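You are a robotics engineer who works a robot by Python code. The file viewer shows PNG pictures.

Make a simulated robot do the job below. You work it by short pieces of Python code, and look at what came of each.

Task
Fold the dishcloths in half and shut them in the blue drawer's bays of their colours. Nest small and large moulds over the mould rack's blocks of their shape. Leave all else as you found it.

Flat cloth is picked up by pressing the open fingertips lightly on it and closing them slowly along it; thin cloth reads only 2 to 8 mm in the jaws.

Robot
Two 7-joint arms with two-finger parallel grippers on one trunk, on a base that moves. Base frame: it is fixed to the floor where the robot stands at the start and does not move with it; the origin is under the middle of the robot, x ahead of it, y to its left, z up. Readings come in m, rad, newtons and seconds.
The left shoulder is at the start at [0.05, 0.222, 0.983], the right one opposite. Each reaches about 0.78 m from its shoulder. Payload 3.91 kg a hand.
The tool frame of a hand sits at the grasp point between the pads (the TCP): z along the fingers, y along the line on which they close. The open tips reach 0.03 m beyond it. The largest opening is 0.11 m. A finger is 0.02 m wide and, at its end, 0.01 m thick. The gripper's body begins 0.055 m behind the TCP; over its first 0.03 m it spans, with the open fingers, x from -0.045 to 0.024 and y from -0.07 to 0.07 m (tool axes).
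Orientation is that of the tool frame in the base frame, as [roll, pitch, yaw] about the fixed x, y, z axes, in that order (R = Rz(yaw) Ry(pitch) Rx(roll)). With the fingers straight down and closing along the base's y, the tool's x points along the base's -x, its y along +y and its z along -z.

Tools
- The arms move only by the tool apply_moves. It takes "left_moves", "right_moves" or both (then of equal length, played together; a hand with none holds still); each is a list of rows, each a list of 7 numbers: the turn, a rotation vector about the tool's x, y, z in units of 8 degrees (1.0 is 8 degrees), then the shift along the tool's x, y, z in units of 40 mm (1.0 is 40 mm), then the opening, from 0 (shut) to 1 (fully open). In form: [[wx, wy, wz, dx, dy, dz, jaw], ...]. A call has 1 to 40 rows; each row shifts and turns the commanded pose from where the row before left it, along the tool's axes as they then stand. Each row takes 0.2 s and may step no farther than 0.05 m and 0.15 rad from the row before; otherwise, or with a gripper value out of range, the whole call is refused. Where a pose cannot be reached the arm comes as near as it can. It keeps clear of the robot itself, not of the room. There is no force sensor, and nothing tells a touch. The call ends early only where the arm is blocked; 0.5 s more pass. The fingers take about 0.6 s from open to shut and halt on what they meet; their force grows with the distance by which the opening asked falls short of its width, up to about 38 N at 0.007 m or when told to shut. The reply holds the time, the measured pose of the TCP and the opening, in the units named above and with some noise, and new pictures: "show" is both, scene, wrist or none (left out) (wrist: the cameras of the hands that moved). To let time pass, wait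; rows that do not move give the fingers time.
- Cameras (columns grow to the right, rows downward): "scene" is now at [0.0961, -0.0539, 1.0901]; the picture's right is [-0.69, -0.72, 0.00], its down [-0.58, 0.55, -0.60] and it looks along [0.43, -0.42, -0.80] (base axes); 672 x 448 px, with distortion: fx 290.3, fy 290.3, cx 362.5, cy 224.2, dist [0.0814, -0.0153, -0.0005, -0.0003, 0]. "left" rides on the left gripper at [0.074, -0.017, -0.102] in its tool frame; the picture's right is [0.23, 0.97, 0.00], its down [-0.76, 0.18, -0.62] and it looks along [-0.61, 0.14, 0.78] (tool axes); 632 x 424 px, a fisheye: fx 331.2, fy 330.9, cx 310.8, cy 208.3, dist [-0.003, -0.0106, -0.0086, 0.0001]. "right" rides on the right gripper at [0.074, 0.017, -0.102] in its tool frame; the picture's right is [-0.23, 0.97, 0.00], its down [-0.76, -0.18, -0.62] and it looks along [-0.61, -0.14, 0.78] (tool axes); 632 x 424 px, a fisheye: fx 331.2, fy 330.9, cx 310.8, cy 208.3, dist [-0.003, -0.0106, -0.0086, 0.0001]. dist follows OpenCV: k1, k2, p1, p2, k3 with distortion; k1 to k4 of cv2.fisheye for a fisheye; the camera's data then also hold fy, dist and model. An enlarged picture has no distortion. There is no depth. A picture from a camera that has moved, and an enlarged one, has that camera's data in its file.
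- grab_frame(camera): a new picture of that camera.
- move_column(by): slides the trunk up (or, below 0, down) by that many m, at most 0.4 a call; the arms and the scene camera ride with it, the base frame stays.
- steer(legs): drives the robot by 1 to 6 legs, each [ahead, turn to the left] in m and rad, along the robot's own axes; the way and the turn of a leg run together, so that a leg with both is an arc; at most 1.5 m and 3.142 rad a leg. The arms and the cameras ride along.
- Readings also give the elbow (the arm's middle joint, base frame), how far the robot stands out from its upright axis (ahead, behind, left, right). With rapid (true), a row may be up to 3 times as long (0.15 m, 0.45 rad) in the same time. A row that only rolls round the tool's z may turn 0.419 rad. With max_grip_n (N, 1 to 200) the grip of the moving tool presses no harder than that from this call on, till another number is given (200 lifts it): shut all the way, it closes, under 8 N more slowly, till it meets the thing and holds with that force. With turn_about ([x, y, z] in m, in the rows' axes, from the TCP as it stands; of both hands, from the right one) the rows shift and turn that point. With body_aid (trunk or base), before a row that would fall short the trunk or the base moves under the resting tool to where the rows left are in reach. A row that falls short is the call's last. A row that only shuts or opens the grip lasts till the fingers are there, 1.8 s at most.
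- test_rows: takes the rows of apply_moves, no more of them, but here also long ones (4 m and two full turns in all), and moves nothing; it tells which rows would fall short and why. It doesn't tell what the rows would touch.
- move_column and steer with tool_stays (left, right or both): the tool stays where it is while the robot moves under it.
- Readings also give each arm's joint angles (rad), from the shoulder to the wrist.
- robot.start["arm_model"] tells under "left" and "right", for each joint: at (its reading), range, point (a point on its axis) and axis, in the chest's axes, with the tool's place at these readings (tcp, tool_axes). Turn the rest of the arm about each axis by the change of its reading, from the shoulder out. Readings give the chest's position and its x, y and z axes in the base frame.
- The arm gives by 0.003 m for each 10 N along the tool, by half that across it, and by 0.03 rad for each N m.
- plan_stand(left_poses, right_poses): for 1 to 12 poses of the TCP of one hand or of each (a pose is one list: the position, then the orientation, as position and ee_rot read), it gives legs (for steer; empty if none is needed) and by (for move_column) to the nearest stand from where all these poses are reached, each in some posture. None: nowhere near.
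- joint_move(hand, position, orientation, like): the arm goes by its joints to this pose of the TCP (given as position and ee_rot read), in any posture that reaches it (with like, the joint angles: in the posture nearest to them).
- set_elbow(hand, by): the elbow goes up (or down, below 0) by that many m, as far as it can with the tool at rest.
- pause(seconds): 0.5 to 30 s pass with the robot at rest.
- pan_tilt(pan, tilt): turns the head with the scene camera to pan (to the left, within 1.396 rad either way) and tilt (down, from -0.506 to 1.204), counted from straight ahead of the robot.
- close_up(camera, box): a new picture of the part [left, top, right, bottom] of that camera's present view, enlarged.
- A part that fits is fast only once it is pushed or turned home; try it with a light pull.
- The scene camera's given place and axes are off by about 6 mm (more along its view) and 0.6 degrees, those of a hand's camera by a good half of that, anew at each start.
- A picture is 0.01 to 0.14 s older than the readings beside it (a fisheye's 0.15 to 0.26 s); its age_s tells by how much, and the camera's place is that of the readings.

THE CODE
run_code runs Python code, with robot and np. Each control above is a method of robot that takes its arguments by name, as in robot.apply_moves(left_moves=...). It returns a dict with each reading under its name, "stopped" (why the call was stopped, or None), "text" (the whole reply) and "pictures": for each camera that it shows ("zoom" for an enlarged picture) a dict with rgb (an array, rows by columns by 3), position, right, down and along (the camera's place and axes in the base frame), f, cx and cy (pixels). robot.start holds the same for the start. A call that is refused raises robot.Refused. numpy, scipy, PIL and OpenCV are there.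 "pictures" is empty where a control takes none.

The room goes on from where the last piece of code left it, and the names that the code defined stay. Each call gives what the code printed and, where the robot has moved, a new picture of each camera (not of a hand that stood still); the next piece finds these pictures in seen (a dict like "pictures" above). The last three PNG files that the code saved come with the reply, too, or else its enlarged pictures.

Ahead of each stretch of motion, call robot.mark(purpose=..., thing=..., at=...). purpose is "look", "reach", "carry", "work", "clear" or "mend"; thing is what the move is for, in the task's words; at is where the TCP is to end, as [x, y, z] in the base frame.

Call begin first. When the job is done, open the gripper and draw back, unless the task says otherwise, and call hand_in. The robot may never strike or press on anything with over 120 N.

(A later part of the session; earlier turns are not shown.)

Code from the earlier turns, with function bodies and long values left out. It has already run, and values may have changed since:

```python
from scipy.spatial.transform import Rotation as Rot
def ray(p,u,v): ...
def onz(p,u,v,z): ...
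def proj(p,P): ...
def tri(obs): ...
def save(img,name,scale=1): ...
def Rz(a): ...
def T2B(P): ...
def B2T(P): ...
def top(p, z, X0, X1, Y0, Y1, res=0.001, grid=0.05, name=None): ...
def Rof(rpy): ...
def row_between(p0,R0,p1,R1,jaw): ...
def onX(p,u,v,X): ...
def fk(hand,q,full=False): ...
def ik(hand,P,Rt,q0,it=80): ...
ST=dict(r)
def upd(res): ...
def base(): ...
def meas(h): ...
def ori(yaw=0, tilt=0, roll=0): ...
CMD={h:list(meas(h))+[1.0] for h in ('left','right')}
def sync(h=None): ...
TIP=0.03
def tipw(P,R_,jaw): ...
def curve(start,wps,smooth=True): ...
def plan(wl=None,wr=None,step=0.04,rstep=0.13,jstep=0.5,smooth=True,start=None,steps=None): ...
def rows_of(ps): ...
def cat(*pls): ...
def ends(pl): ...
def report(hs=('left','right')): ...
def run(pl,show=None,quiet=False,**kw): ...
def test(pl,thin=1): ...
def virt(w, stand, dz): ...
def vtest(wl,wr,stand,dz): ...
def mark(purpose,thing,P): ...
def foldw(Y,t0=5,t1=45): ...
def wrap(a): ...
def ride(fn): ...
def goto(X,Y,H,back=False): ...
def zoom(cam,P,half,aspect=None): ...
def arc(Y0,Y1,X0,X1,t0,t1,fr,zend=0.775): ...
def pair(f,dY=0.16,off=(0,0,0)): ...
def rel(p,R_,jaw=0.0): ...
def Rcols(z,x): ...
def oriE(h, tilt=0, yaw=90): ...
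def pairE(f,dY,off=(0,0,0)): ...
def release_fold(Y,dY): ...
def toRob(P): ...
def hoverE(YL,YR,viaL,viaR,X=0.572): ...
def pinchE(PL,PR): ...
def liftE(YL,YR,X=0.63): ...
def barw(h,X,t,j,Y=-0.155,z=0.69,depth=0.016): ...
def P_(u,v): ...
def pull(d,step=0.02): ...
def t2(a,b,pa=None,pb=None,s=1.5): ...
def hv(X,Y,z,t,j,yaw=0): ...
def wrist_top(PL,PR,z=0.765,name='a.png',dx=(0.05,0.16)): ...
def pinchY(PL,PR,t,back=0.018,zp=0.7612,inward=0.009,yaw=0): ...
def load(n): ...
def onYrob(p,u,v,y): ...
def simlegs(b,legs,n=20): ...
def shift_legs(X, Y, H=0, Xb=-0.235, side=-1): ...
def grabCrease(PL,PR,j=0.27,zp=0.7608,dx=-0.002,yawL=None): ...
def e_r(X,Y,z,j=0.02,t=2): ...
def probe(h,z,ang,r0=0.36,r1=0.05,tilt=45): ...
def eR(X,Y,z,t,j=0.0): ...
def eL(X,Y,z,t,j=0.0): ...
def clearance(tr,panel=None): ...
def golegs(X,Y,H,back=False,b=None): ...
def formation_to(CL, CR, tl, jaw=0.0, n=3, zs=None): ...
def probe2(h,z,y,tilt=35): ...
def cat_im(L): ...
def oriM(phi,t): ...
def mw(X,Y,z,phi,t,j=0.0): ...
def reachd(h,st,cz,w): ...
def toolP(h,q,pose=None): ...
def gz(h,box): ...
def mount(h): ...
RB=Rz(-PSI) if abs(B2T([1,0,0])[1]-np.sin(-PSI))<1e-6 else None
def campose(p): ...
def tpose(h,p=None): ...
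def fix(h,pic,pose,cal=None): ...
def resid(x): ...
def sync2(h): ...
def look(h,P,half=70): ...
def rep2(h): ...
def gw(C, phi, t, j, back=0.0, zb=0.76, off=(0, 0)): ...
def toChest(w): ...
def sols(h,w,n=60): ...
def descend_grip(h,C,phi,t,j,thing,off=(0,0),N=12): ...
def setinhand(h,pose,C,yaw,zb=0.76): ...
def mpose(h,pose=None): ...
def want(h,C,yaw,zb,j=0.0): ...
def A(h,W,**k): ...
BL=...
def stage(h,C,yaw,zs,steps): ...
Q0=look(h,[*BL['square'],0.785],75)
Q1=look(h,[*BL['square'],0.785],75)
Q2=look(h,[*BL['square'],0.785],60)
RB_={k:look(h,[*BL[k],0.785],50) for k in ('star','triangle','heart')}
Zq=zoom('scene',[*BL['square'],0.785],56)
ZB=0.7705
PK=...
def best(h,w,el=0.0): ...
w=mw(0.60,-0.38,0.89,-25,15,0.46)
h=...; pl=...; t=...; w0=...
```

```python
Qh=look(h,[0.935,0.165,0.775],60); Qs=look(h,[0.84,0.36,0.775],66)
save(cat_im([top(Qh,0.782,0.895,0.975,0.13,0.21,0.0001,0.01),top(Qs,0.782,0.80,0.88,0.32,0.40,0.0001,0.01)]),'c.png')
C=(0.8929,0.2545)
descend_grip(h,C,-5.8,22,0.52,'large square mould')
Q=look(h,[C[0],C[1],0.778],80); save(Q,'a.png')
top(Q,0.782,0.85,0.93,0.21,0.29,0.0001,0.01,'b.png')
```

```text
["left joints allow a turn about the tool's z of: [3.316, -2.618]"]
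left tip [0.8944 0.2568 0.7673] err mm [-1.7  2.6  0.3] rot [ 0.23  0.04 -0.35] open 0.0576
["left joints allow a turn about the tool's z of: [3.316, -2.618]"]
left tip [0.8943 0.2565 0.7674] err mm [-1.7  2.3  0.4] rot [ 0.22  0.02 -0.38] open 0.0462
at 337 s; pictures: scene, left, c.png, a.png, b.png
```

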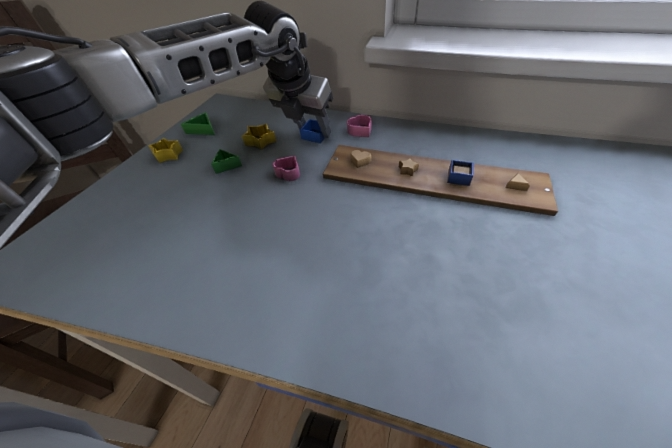

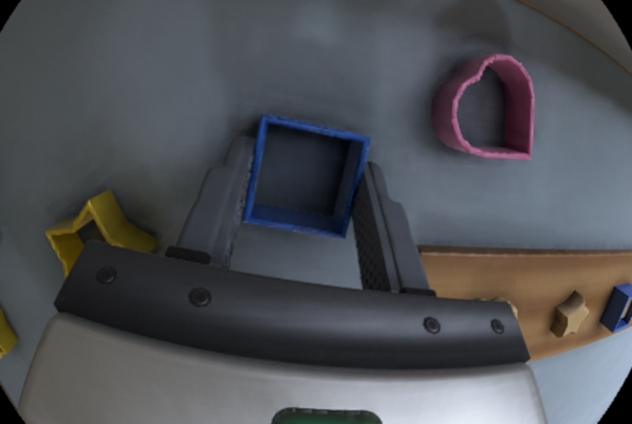

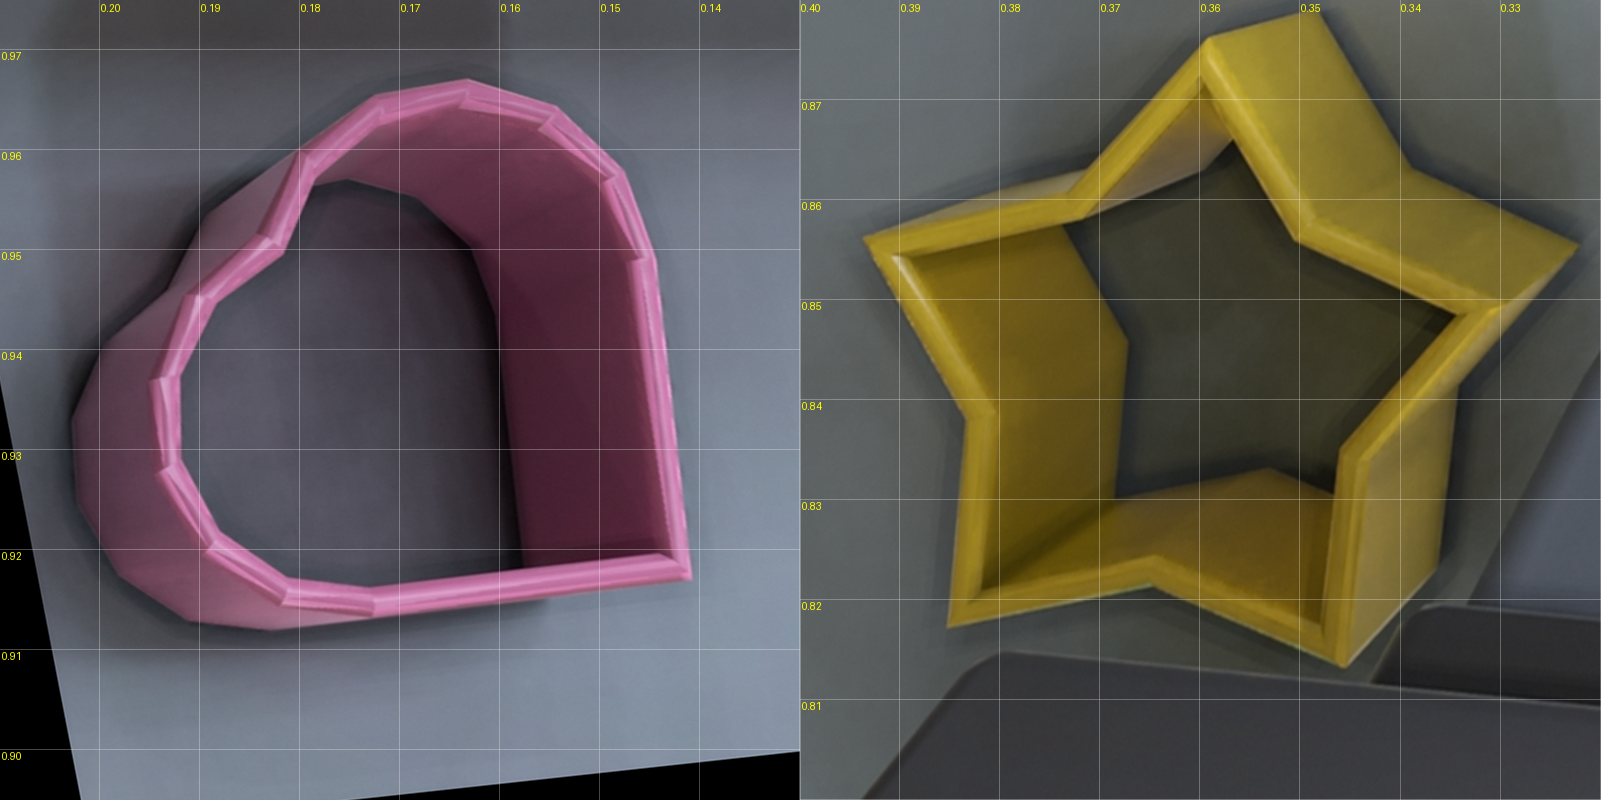

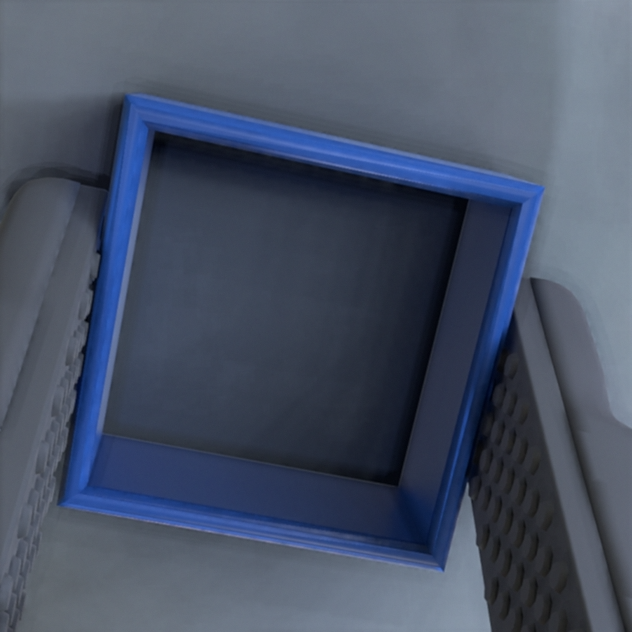

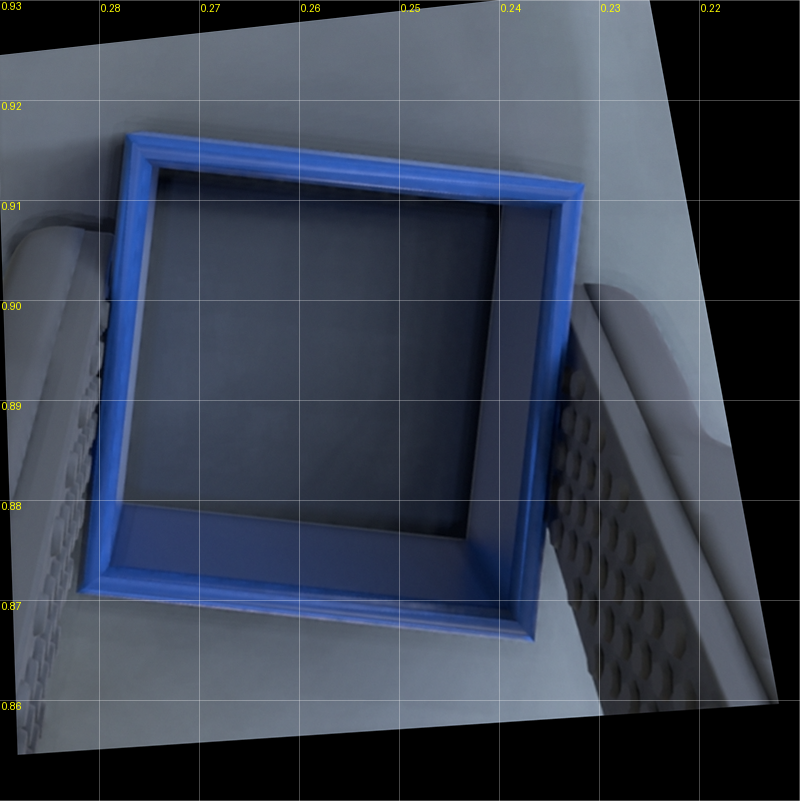

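```python
def soft(h,a=0.3,pose=None):
    p,R_=pose or tpose(h); c,Rc=CMD[h][0],CMD[h][1]
    CMD[h][0]=c+a*(p-c); CMD[h][1]=Rot.from_rotvec(a*Rot.from_matrix(R_@Rc.T).as_rotvec()).as_matrix()@Rc
def look(h,P,half=70):
    # picture expressed in the frame of the commanded pose
    p=robot.grab_frame(camera=h)['pictures'][h]; pose=tpose(h,p); cp=(CMD[h][0].copy(),CMD[h][1].copy())
    def reb(pic):
        q=fix(h,pic,pose); c,Rc=campose(q); D=cp[1]@pose[1].T
        q['position']=RB.T@(cp[0]+D@(c-pose[0])); Q_=RB.T@D@Rc; q['right'],q['down'],q['along']=Q_[:,0],Q_[:,1],Q_[:,2]; q['pose']=cp; return q
    u,v=proj(reb(p),T2B(P))[0]; u=np.clip(u,half,632-half); v=np.clip(v,half,424-half)
    return reb(robot.close_up(camera=h,box=[int(u-half),int(v-half),int(u+half),int(v+half)])['pictures']['zoom'])
setinhand(h,Q['pose'],(0.8912,0.2568),-6.15)
sync2(h)
HM=0.0225
B=BL['square']
pl=A(h,[want(h,(0.888,0.255),-6,0.79),want(h,(0.86,0.19),-5,0.828),want(h,(0.812,-0.01),-1,0.828),want(h,B,0,0.803)],steps=[0.015,0.03,0.04,0.018])
t=test(pl);print(t)
if 'every' in t:
    mark('carry','large square mould over the small one on the square block',want(h,B,0,ZB)[0]); run(pl,quiet=True); rep2(h); soft(h)
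    Q=look(h,[*B,0.805],80); m=mpose(h,Q['pose']); print(m)
    save(Q,'a.png')
    save(cat_im([top(Q,z,B[0]-0.04,B[0]+0.04,B[1]-0.04,B[1]+0.04,0.0001,0.01) for z in (ZB+HM,m[0][2]+0.022)]),'b.png')
```

```text
every row is in reach
["left joints allow a turn about the tool's z of: [4.189, -1.92]"]
left tip [ 0.8079 -0.0575  0.8102] err mm [ 1.2 -1.5 -0.2] rot [-0.03 -0.06 -0.18] open 0.0462
(array([ 0.8039, -0.0565,  0.8029]), np.float64(-0.053106373209321545), array([-0.0176,  0.0081]))
at 340 s; pictures: scene, left, a.png, b.png
```

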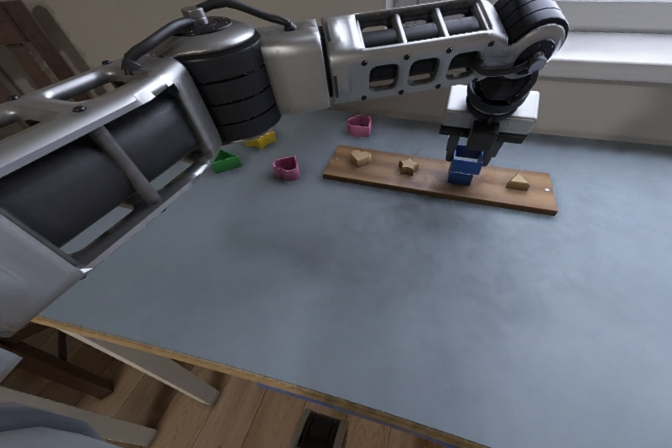

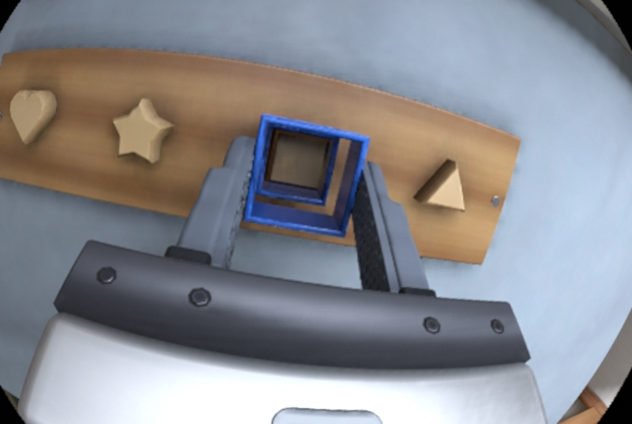

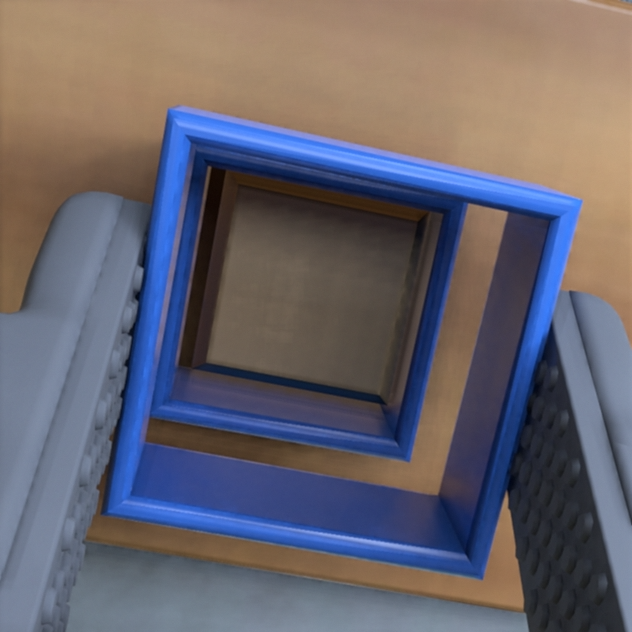

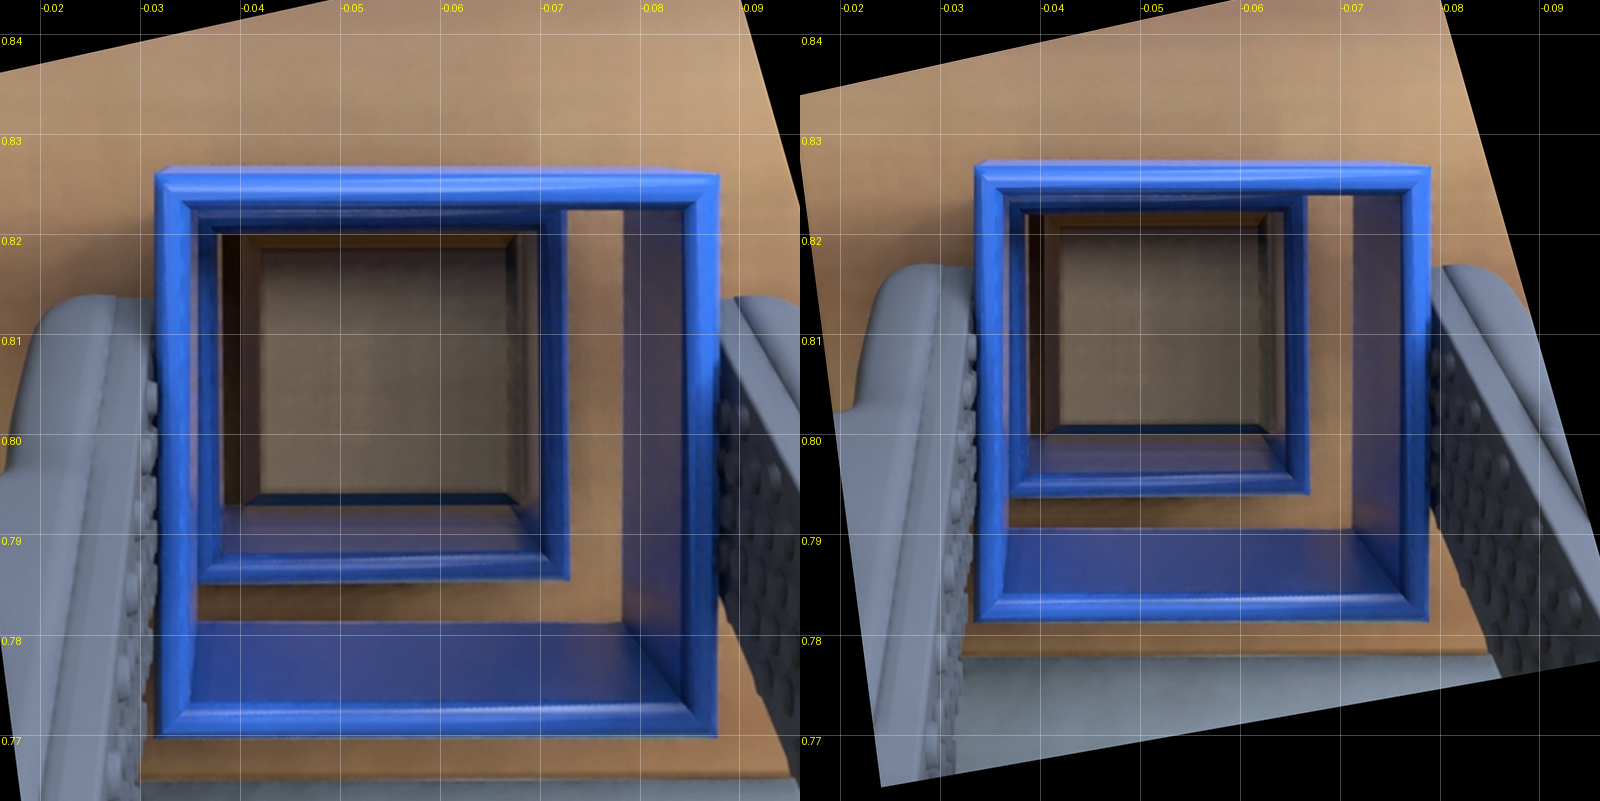

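```python
def lower(h,B,yaw,ztop,zend=None):
    zend=ZB if zend is None else zend
    pl=A(h,[want(h,B,yaw,ztop+0.004),want(h,B,yaw,ztop-0.004),want(h,B,yaw,zend)],steps=[0.004,0.003,0.005])
    run(pl,quiet=True); rep2(h)
def rims(Q,B,zs,name='b.png',r=0.04):
    save(cat_im([top(Q,z,B[0]-r,B[0]+r,B[1]-r,B[1]+r,r/400,0.01) for z in zs]),name)
B=np.array([0.8040,-0.0542])
lower(h,B,0.1,ZB+HM)
Q=look(h,[*B,0.79],80); rims(Q,B,[ZB+0.022])
Zq=zoom('scene',[*B,0.785],56); save(Zq,'c.png')
```

```text
["left joints allow a turn about the tool's z of: [4.189, -1.92]"]
left tip [ 0.8088 -0.0549  0.7826] err mm [ 1.5 -0.8  4.6] rot [-0.2  -0.29  0.28] open 0.0462
at 342 s; pictures: scene, left, b.png, c.png
```

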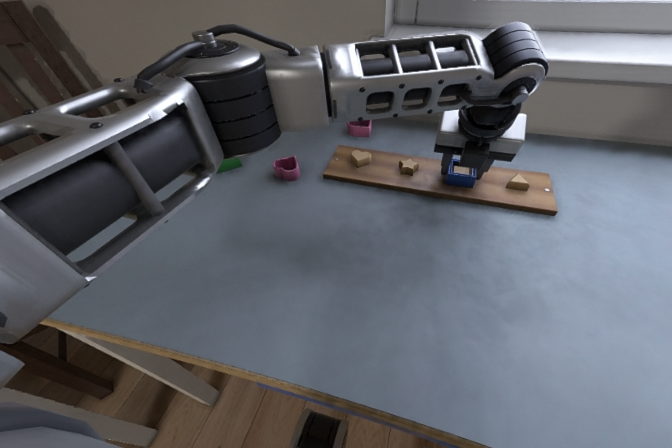

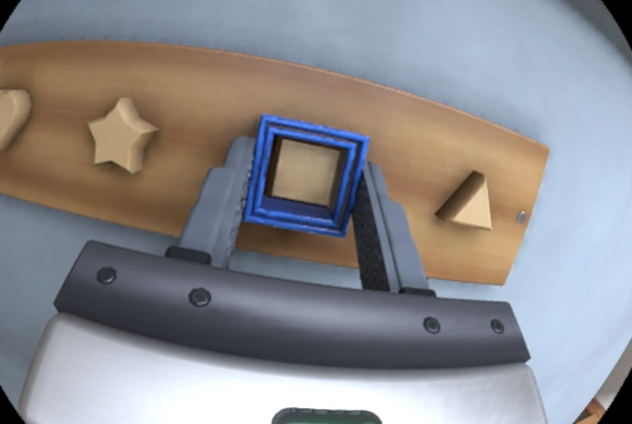

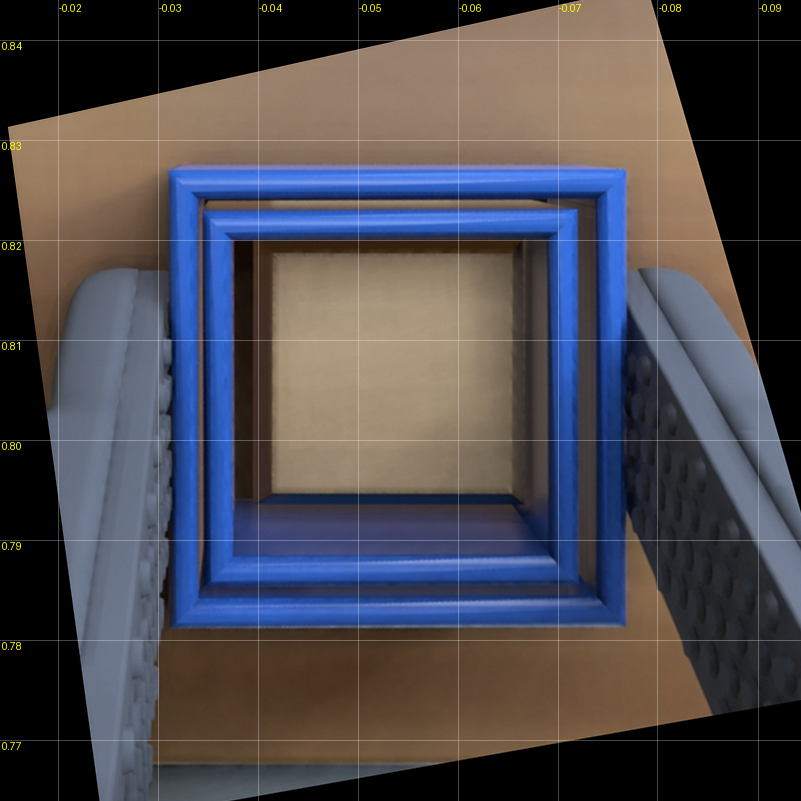

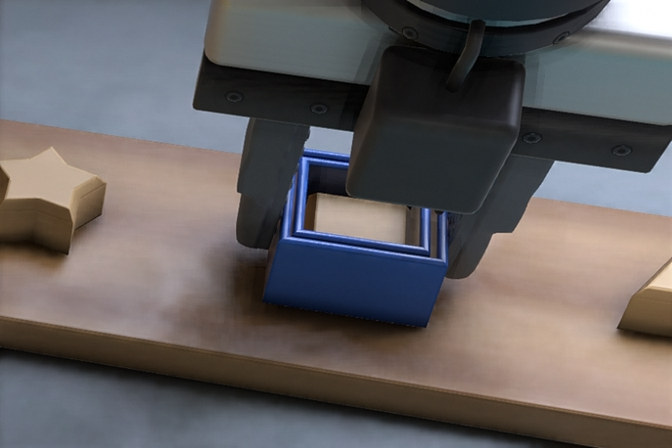

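```python
ZB=0.773
def release_to(h,jrel,thing,nxt_thing,C,phi,t,j,off=(0,0),via=None,up=0.002):
    w=tuple(CMD[h]); z=w[1][:,2]; p0=w[0]+[0,0,up]
    mark('clear',thing,p0-0.04*z)
    p1=A(h,[(p0,w[1],jrel)],jstep=0.06)
    p2=A(h,[(p0-0.012*z,w[1],jrel),(p0-0.03*z+[0,0,0.01],w[1],jrel)],steps=[0.008,0.02],start=ends(p1))
    hov=gw(C,phi,t,j,back=0.045,off=off); tip0=p0+TIP*z; tip1=hov[0]+TIP*hov[1][:,2]
    def mid(s,zz):
        R_=w[1]@Rot.from_rotvec(s*Rot.from_matrix(w[1].T@hov[1]).as_rotvec()).as_matrix(); P=tip0+(tip1-tip0)*s; P[2]=zz
        return tipw(P,R_,jrel+(j-jrel)*s)
    p3=A(h,(via or [mid(0.2,0.842),mid(0.8,0.838)])+[hov],steps=[0.035,0.045,0.03],rstep=0.14,start=ends(p2))
    tt=test(cat(cat(p1,p2),p3))
    if 'every' not in tt: print(tt); return False
    run(cat(p1,p2),quiet=True)
    mark('reach',nxt_thing,gw(C,phi,t,j,off=off)[0]); run(p3,quiet=True); rep2(h); soft(h); return True
C=(0.748,0.383)
if release_to(h,0.53,'large square mould','small triangle mould',C,14,24,0.53,off=(0,-0.0068)):
    Q=look(h,[*C,0.775],70); save(Q,'a.png'); rims(Q,C,[0.782])
    Zq=zoom('scene',[*BL['square'],0.785],56); save(Zq,'c.png')
```

```text
["left joints allow a turn about the tool's z of: [4.189, -1.92]"]
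["left joints allow a turn about the tool's z of: [3.84, -2.094]"]
left tip [0.736  0.3732 0.8097] err mm [0.7 0.3 1.1] rot [ 0.02 -0.21  0.2 ] open 0.058
at 348 s; pictures: scene, left, a.png, b.png, c.png
```

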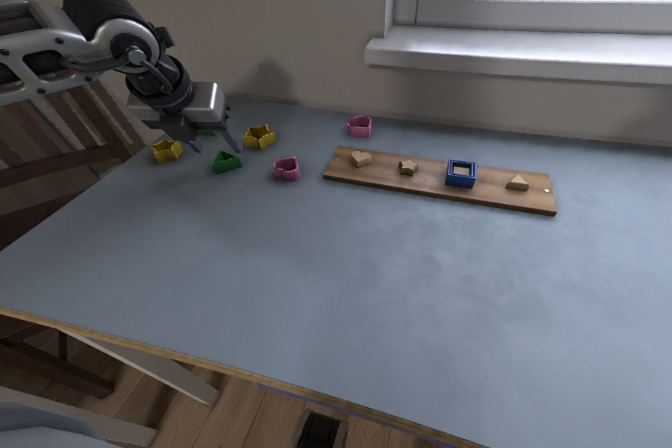

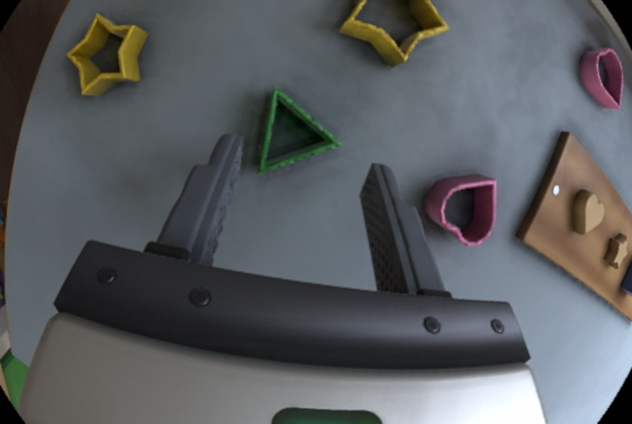

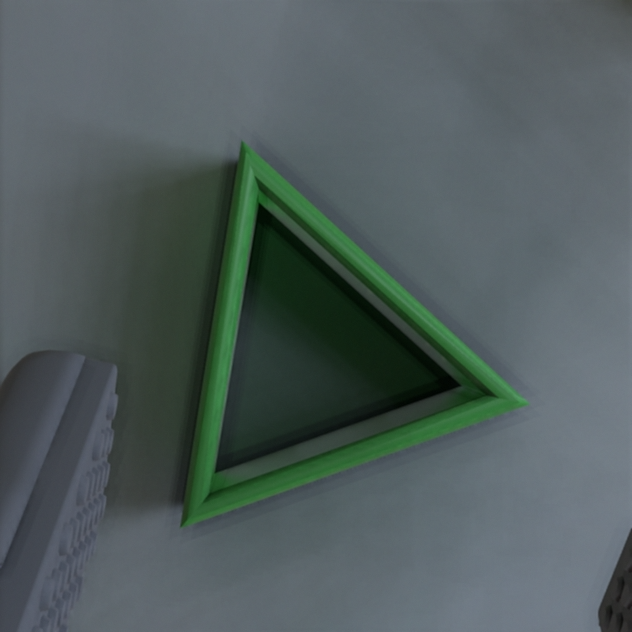

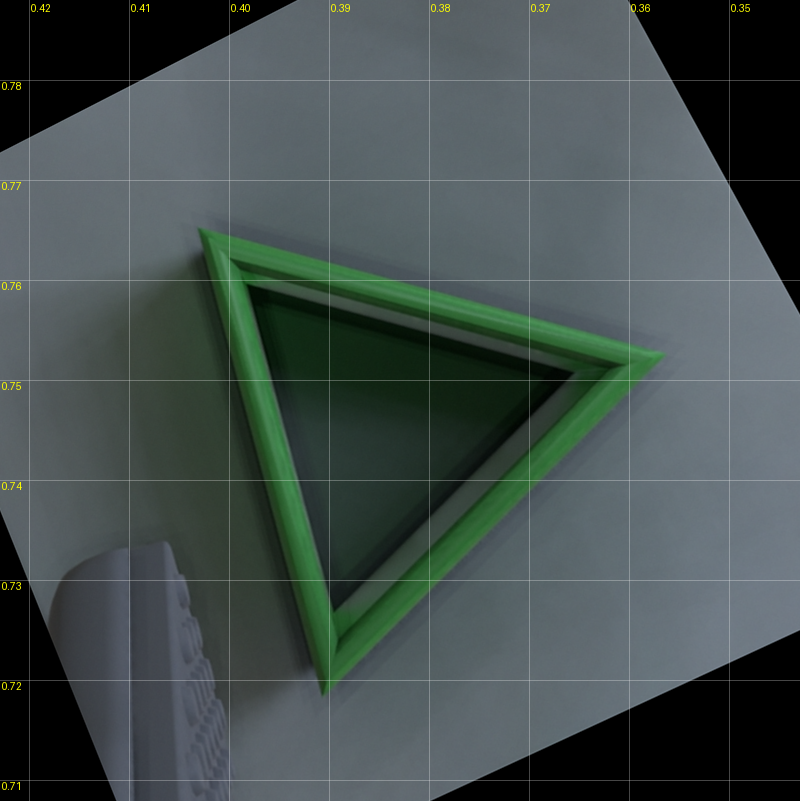

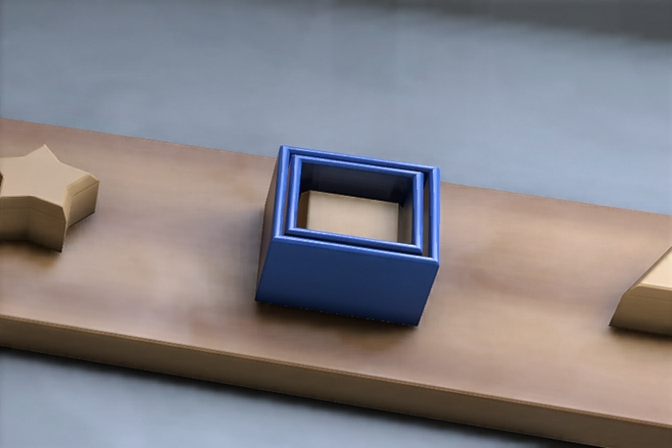

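```python
def pix(C,pts,r=0.04):
    pts=np.array(pts,float); return np.stack([C[0]+r-pts[:,1]*r/400,C[1]+r-pts[:,0]*r/400],1)
def reg(C,pts,n,ks=None,r=0.04):
    # corners of a regular n-gon, clockwise in the picture; the heading is that of corner k=0
    P=pix(C,pts,r); ks=np.arange(len(P)) if ks is None else np.array(ks); e=np.exp(-2j*np.pi*ks/n); zc=P[:,0]+1j*P[:,1]
    s,res_,_,_=np.linalg.lstsq(np.stack([np.ones(len(P)),e],1),zc,rcond=None)
    out=np.array([s[0].real,s[0].imag]),abs(s[1]),np.degrees(np.angle(s[1])); print('centre',out[0].round(4),'R',round(out[1],4),'yaw',round(out[2],2),'fit mm',(abs(zc-s[0]-s[1]*e)*1000).round(1)); return out
def descend_grip(h,C,phi,t,j,thing,off=(0,0),N=12):
    w=gw(C,phi,t,j,off=off); w1=gw(C,phi,t,j,back=0.022,off=off)
    p1=A(h,[w1,w],steps=[0.015,0.01]); p2=A(h,[(w[0],w[1],0.0)],jstep=1.0,start=ends(p1))
    tt=test(p1)
    if 'every' not in tt: print(tt); return False
    mark('reach',thing,w[0]); run(p1,quiet=True); rep2(h); soft(h,0.2)
    run(A(h,[(CMD[h][0],CMD[h][1],0.0)],jstep=1.0),quiet=True,max_grip_n=N); rep2(h); return True
Cn,Rr,yw=reg(C,[(198,228),(666,353),(323,696)],3)
C=Cn
descend_grip(h,C,yw-30,24,0.49,'small triangle mould',off=(0,-Rr/4))
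Q=look(h,[*C,0.778],80); save(Q,'a.png'); rims(Q,C,[0.782])
```

```text
centre [0.7454 0.3834] R 0.028 yaw 45.0 fit mm [0. 0. 0.]
["left joints allow a turn about the tool's z of: [3.84, -2.094]"]
left tip [0.7499 0.3781 0.766 ] err mm [-0.7  0.5 -1.4] rot [ 0.04 -0.14  0.2 ] open 0.0549
["left joints allow a turn about the tool's z of: [3.84, -2.094]"]
left tip [0.7498 0.3781 0.7665] err mm [-0.6  0.4 -0.6] rot [ 0.02 -0.08  0.17] open 0.0418
at 351 s; pictures: scene, left, a.png, b.png
```

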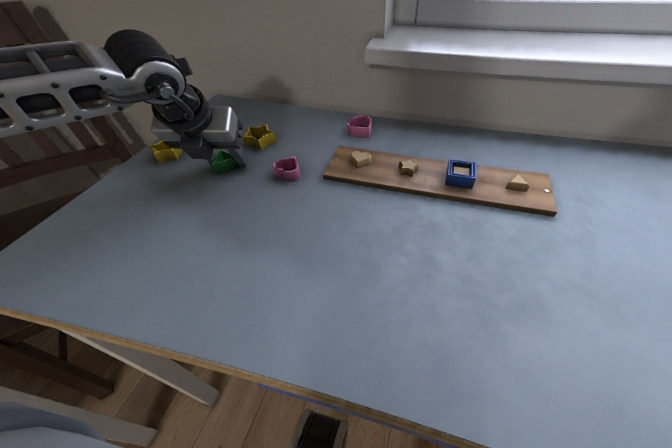

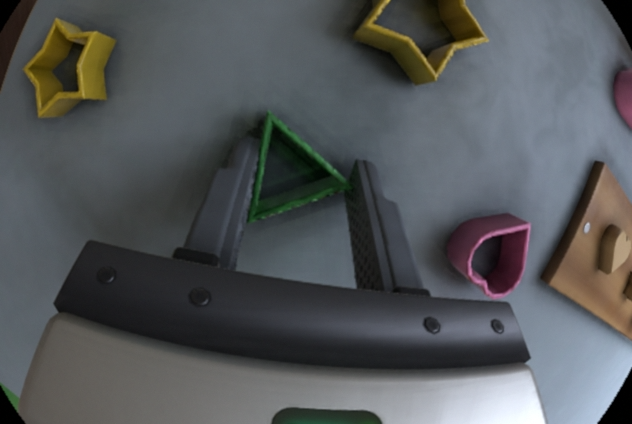

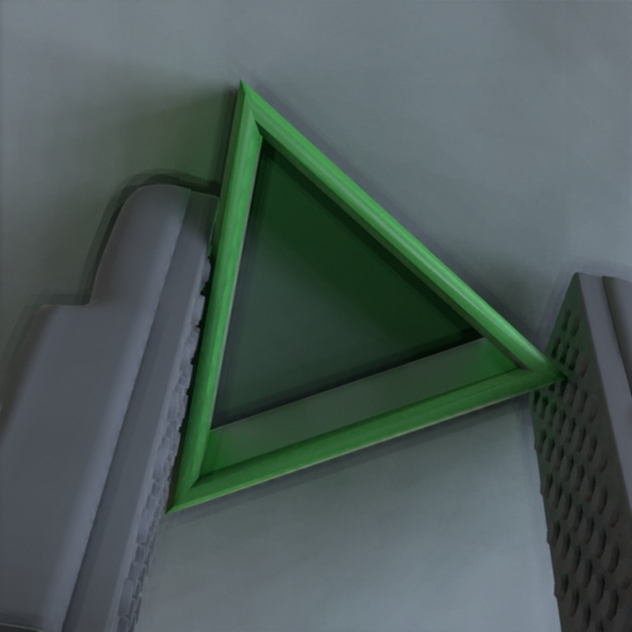

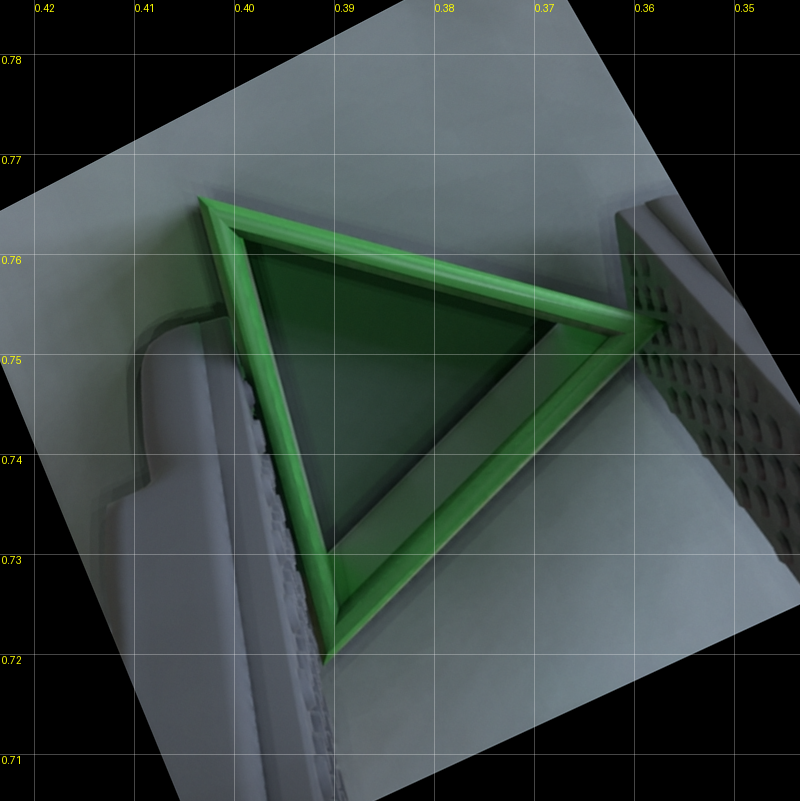

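```python
Cn,Rr,yw=reg(C,[(198,196),(667,322),(323,665)],3)
setinhand(h,Q['pose'],Cn,yw)
def carry(h,C,yw,B,yb,thing,ztop,zc=0.828,bow=0.0):
    C=np.array(C);B=np.array(B); d=B-C; L=np.linalg.norm(d); f=lambda s:C+d*s+np.array([bow*4*s*(1-s),0]); g=lambda s:yw+(yb-yw)*s
    W=[want(h,f(0.004/L),yw,0.79),want(h,f(0.2),g(0.2),zc),want(h,f(0.5),g(0.55),zc),want(h,f(1-0.035/L),g(0.93),zc-0.003),want(h,B,yb,ztop+0.011)]
    pl=A(h,W,steps=[0.015,0.03,0.042,0.042,0.018],rstep=0.14)
    tt=test(cat(pl,A(h,[want(h,B,yb,ZB)],start=ends(pl))))
    if 'every' not in tt: print(tt); return None
    mark('carry',thing,want(h,B,yb,ZB)[0]); run(pl,quiet=True); rep2(h); soft(h)
    Q=look(h,[*B,ztop+0.012],84); m=mpose(h,Q['pose']); print('mould',m[0].round(4),round(m[1],2),m[2].round(2)); save(Q,'a.png')
    rims(Q,B,[ztop-0.001,m[0][2]+0.022]); return Q
B=BL['triangle']
Q=carry(h,Cn,yw,B,0,'small triangle mould over the triangle block',0.789,bow=-0.01)
```

```text
centre [0.746  0.3838] R 0.028 yaw 44.93 fit mm [0. 0. 0.]
["left joints allow a turn about the tool's z of: [3.491, -2.443]"]
left tip [ 0.8034 -0.1584  0.8042] err mm [ 2.2 -1.4 -2.9] rot [ 0.09  0.05 -0.17] open 0.0423
mould [ 0.8031 -0.1499  0.7991] -0.05 [ 0.01 -0.03]
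at 355 s; pictures: scene, left, a.png, b.png
```

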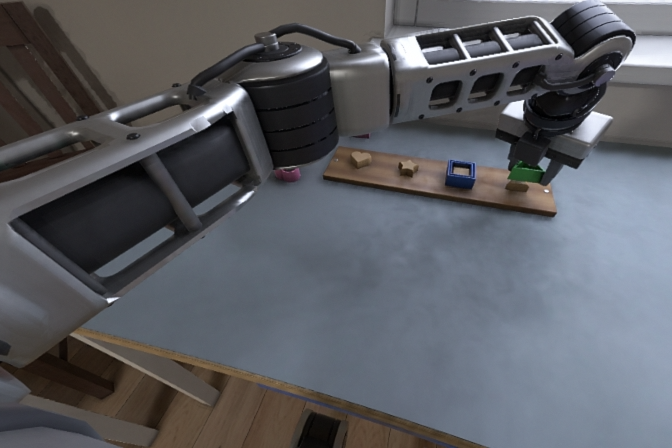

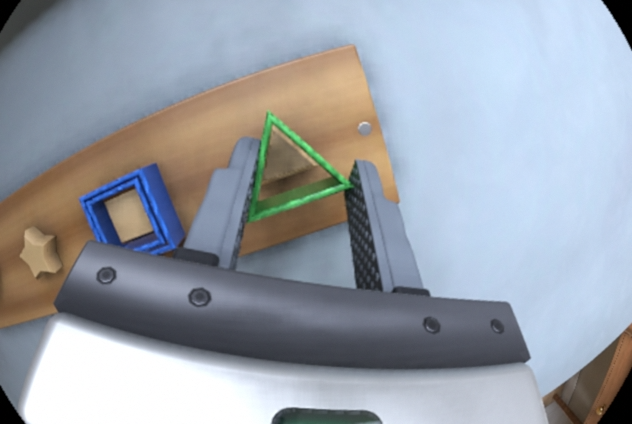

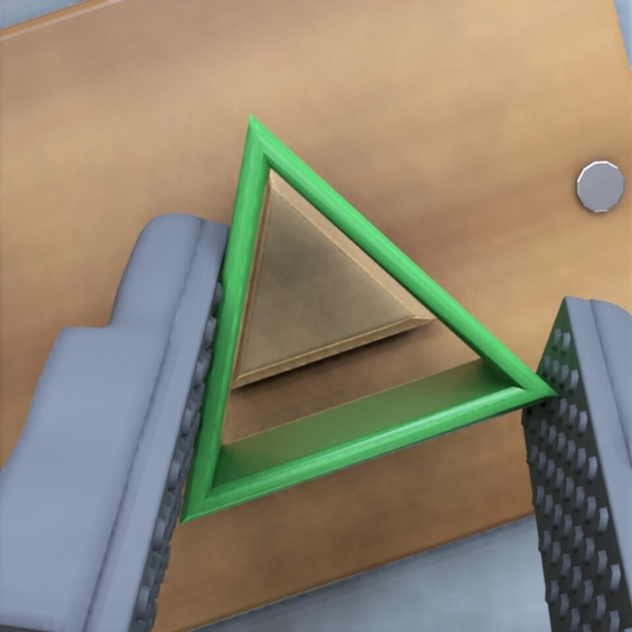

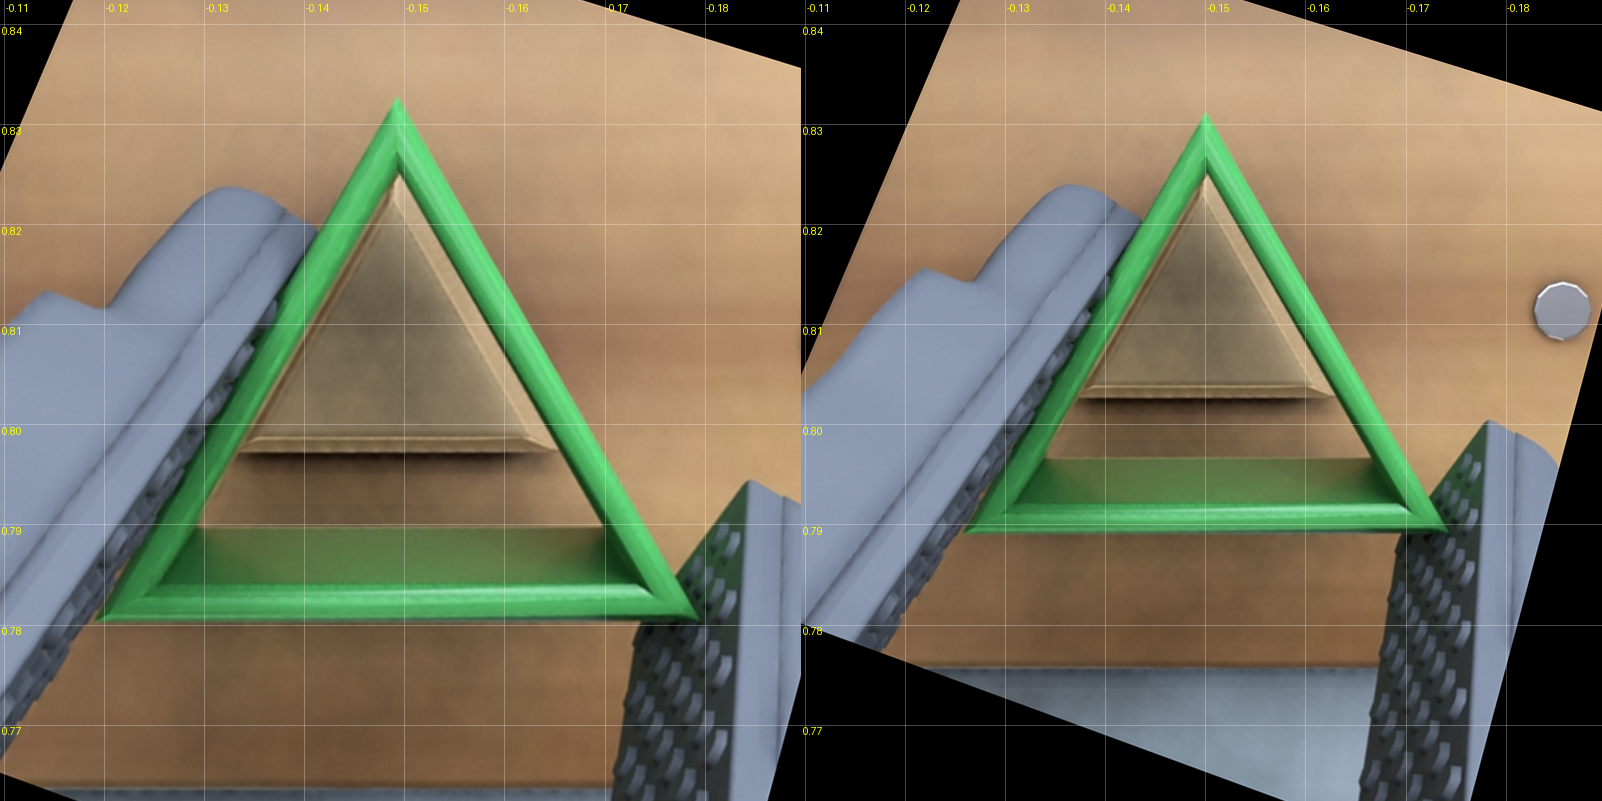

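```python
Bn,_,yb=reg(B,[(391,203),(528,436),(256,438)],3)
Mn,_,ym=reg(B,[(404,112),(647,532),(162,533)],3)
m=mpose(h,Q['pose']); print((Mn-m[0][:2])*1000,ym-m[1])
B=Bn; BL['triangle']=Bn
lower(h,B,yb,0.789)
Q=look(h,[*B,0.79],84); rims(Q,B,[ZB+0.022])
Zq=zoom('scene',[*B,0.785],56); save(Zq,'c.png')
```

```text
centre [ 0.8066 -0.1487] R 0.0157 yaw 0.33 fit mm [0.1 0.1 0.1]
centre [ 0.8033 -0.1499] R 0.028 yaw 0.09 fit mm [0. 0. 0.]
[ 0.1194 -0.0205] 0.14555686885033264
["left joints allow a turn about the tool's z of: [3.665, -2.443]"]
left tip [ 0.8042 -0.1562  0.7808] err mm [-1.2 -0.1  0.8] rot [0.02 0.1  0.01] open 0.0423
at 357 s; pictures: scene, left, b.png, c.png
```

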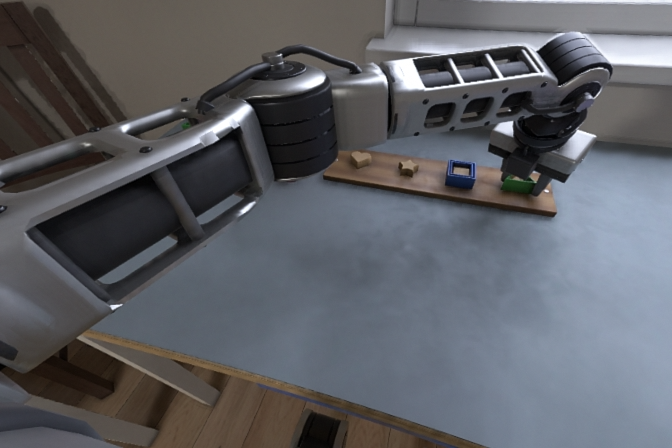

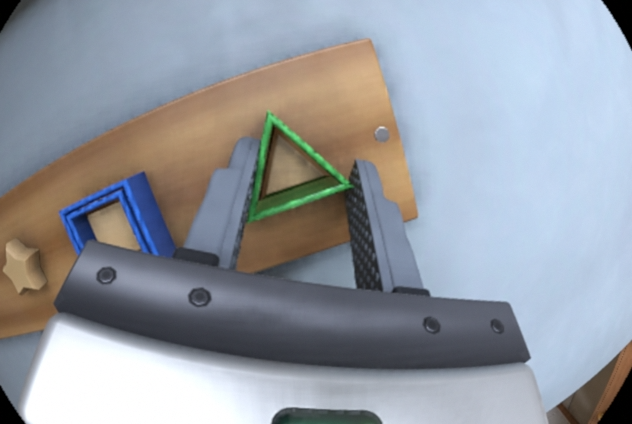

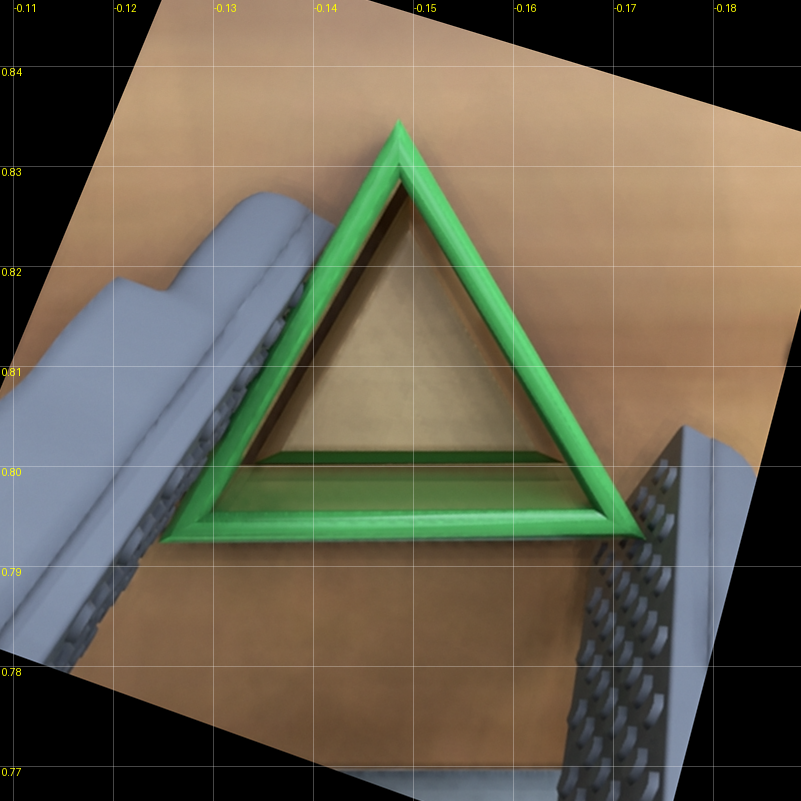

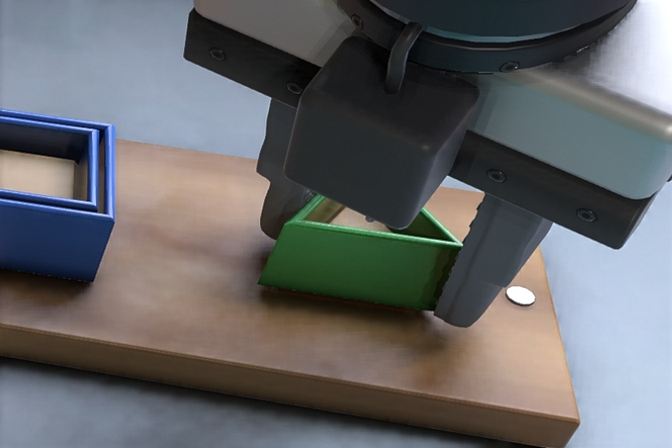

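```python
C=(0.846,0.499)
if release_to(h,0.49,'small triangle mould','large triangle mould',C,-20,26,0.65,off=(0,-0.009),up=0.0):
    Q=look(h,[*C,0.775],80); save(Q,'a.png'); rims(Q,C,[0.782])
    Zq=zoom('scene',[*BL['triangle'],0.785],56); save(Zq,'c.png')
```

```text
["left joints allow a turn about the tool's z of: [3.665, -2.443]"]
["left joints allow a turn about the tool's z of: [2.443, -3.491]"]
left tip [0.8258 0.4947 0.8101] err mm [-1.9 -1.2  2. ] rot [-0.28 -0.1  -0.16] open 0.0717
at 364 s; pictures: scene, left, a.png, b.png, c.png
```

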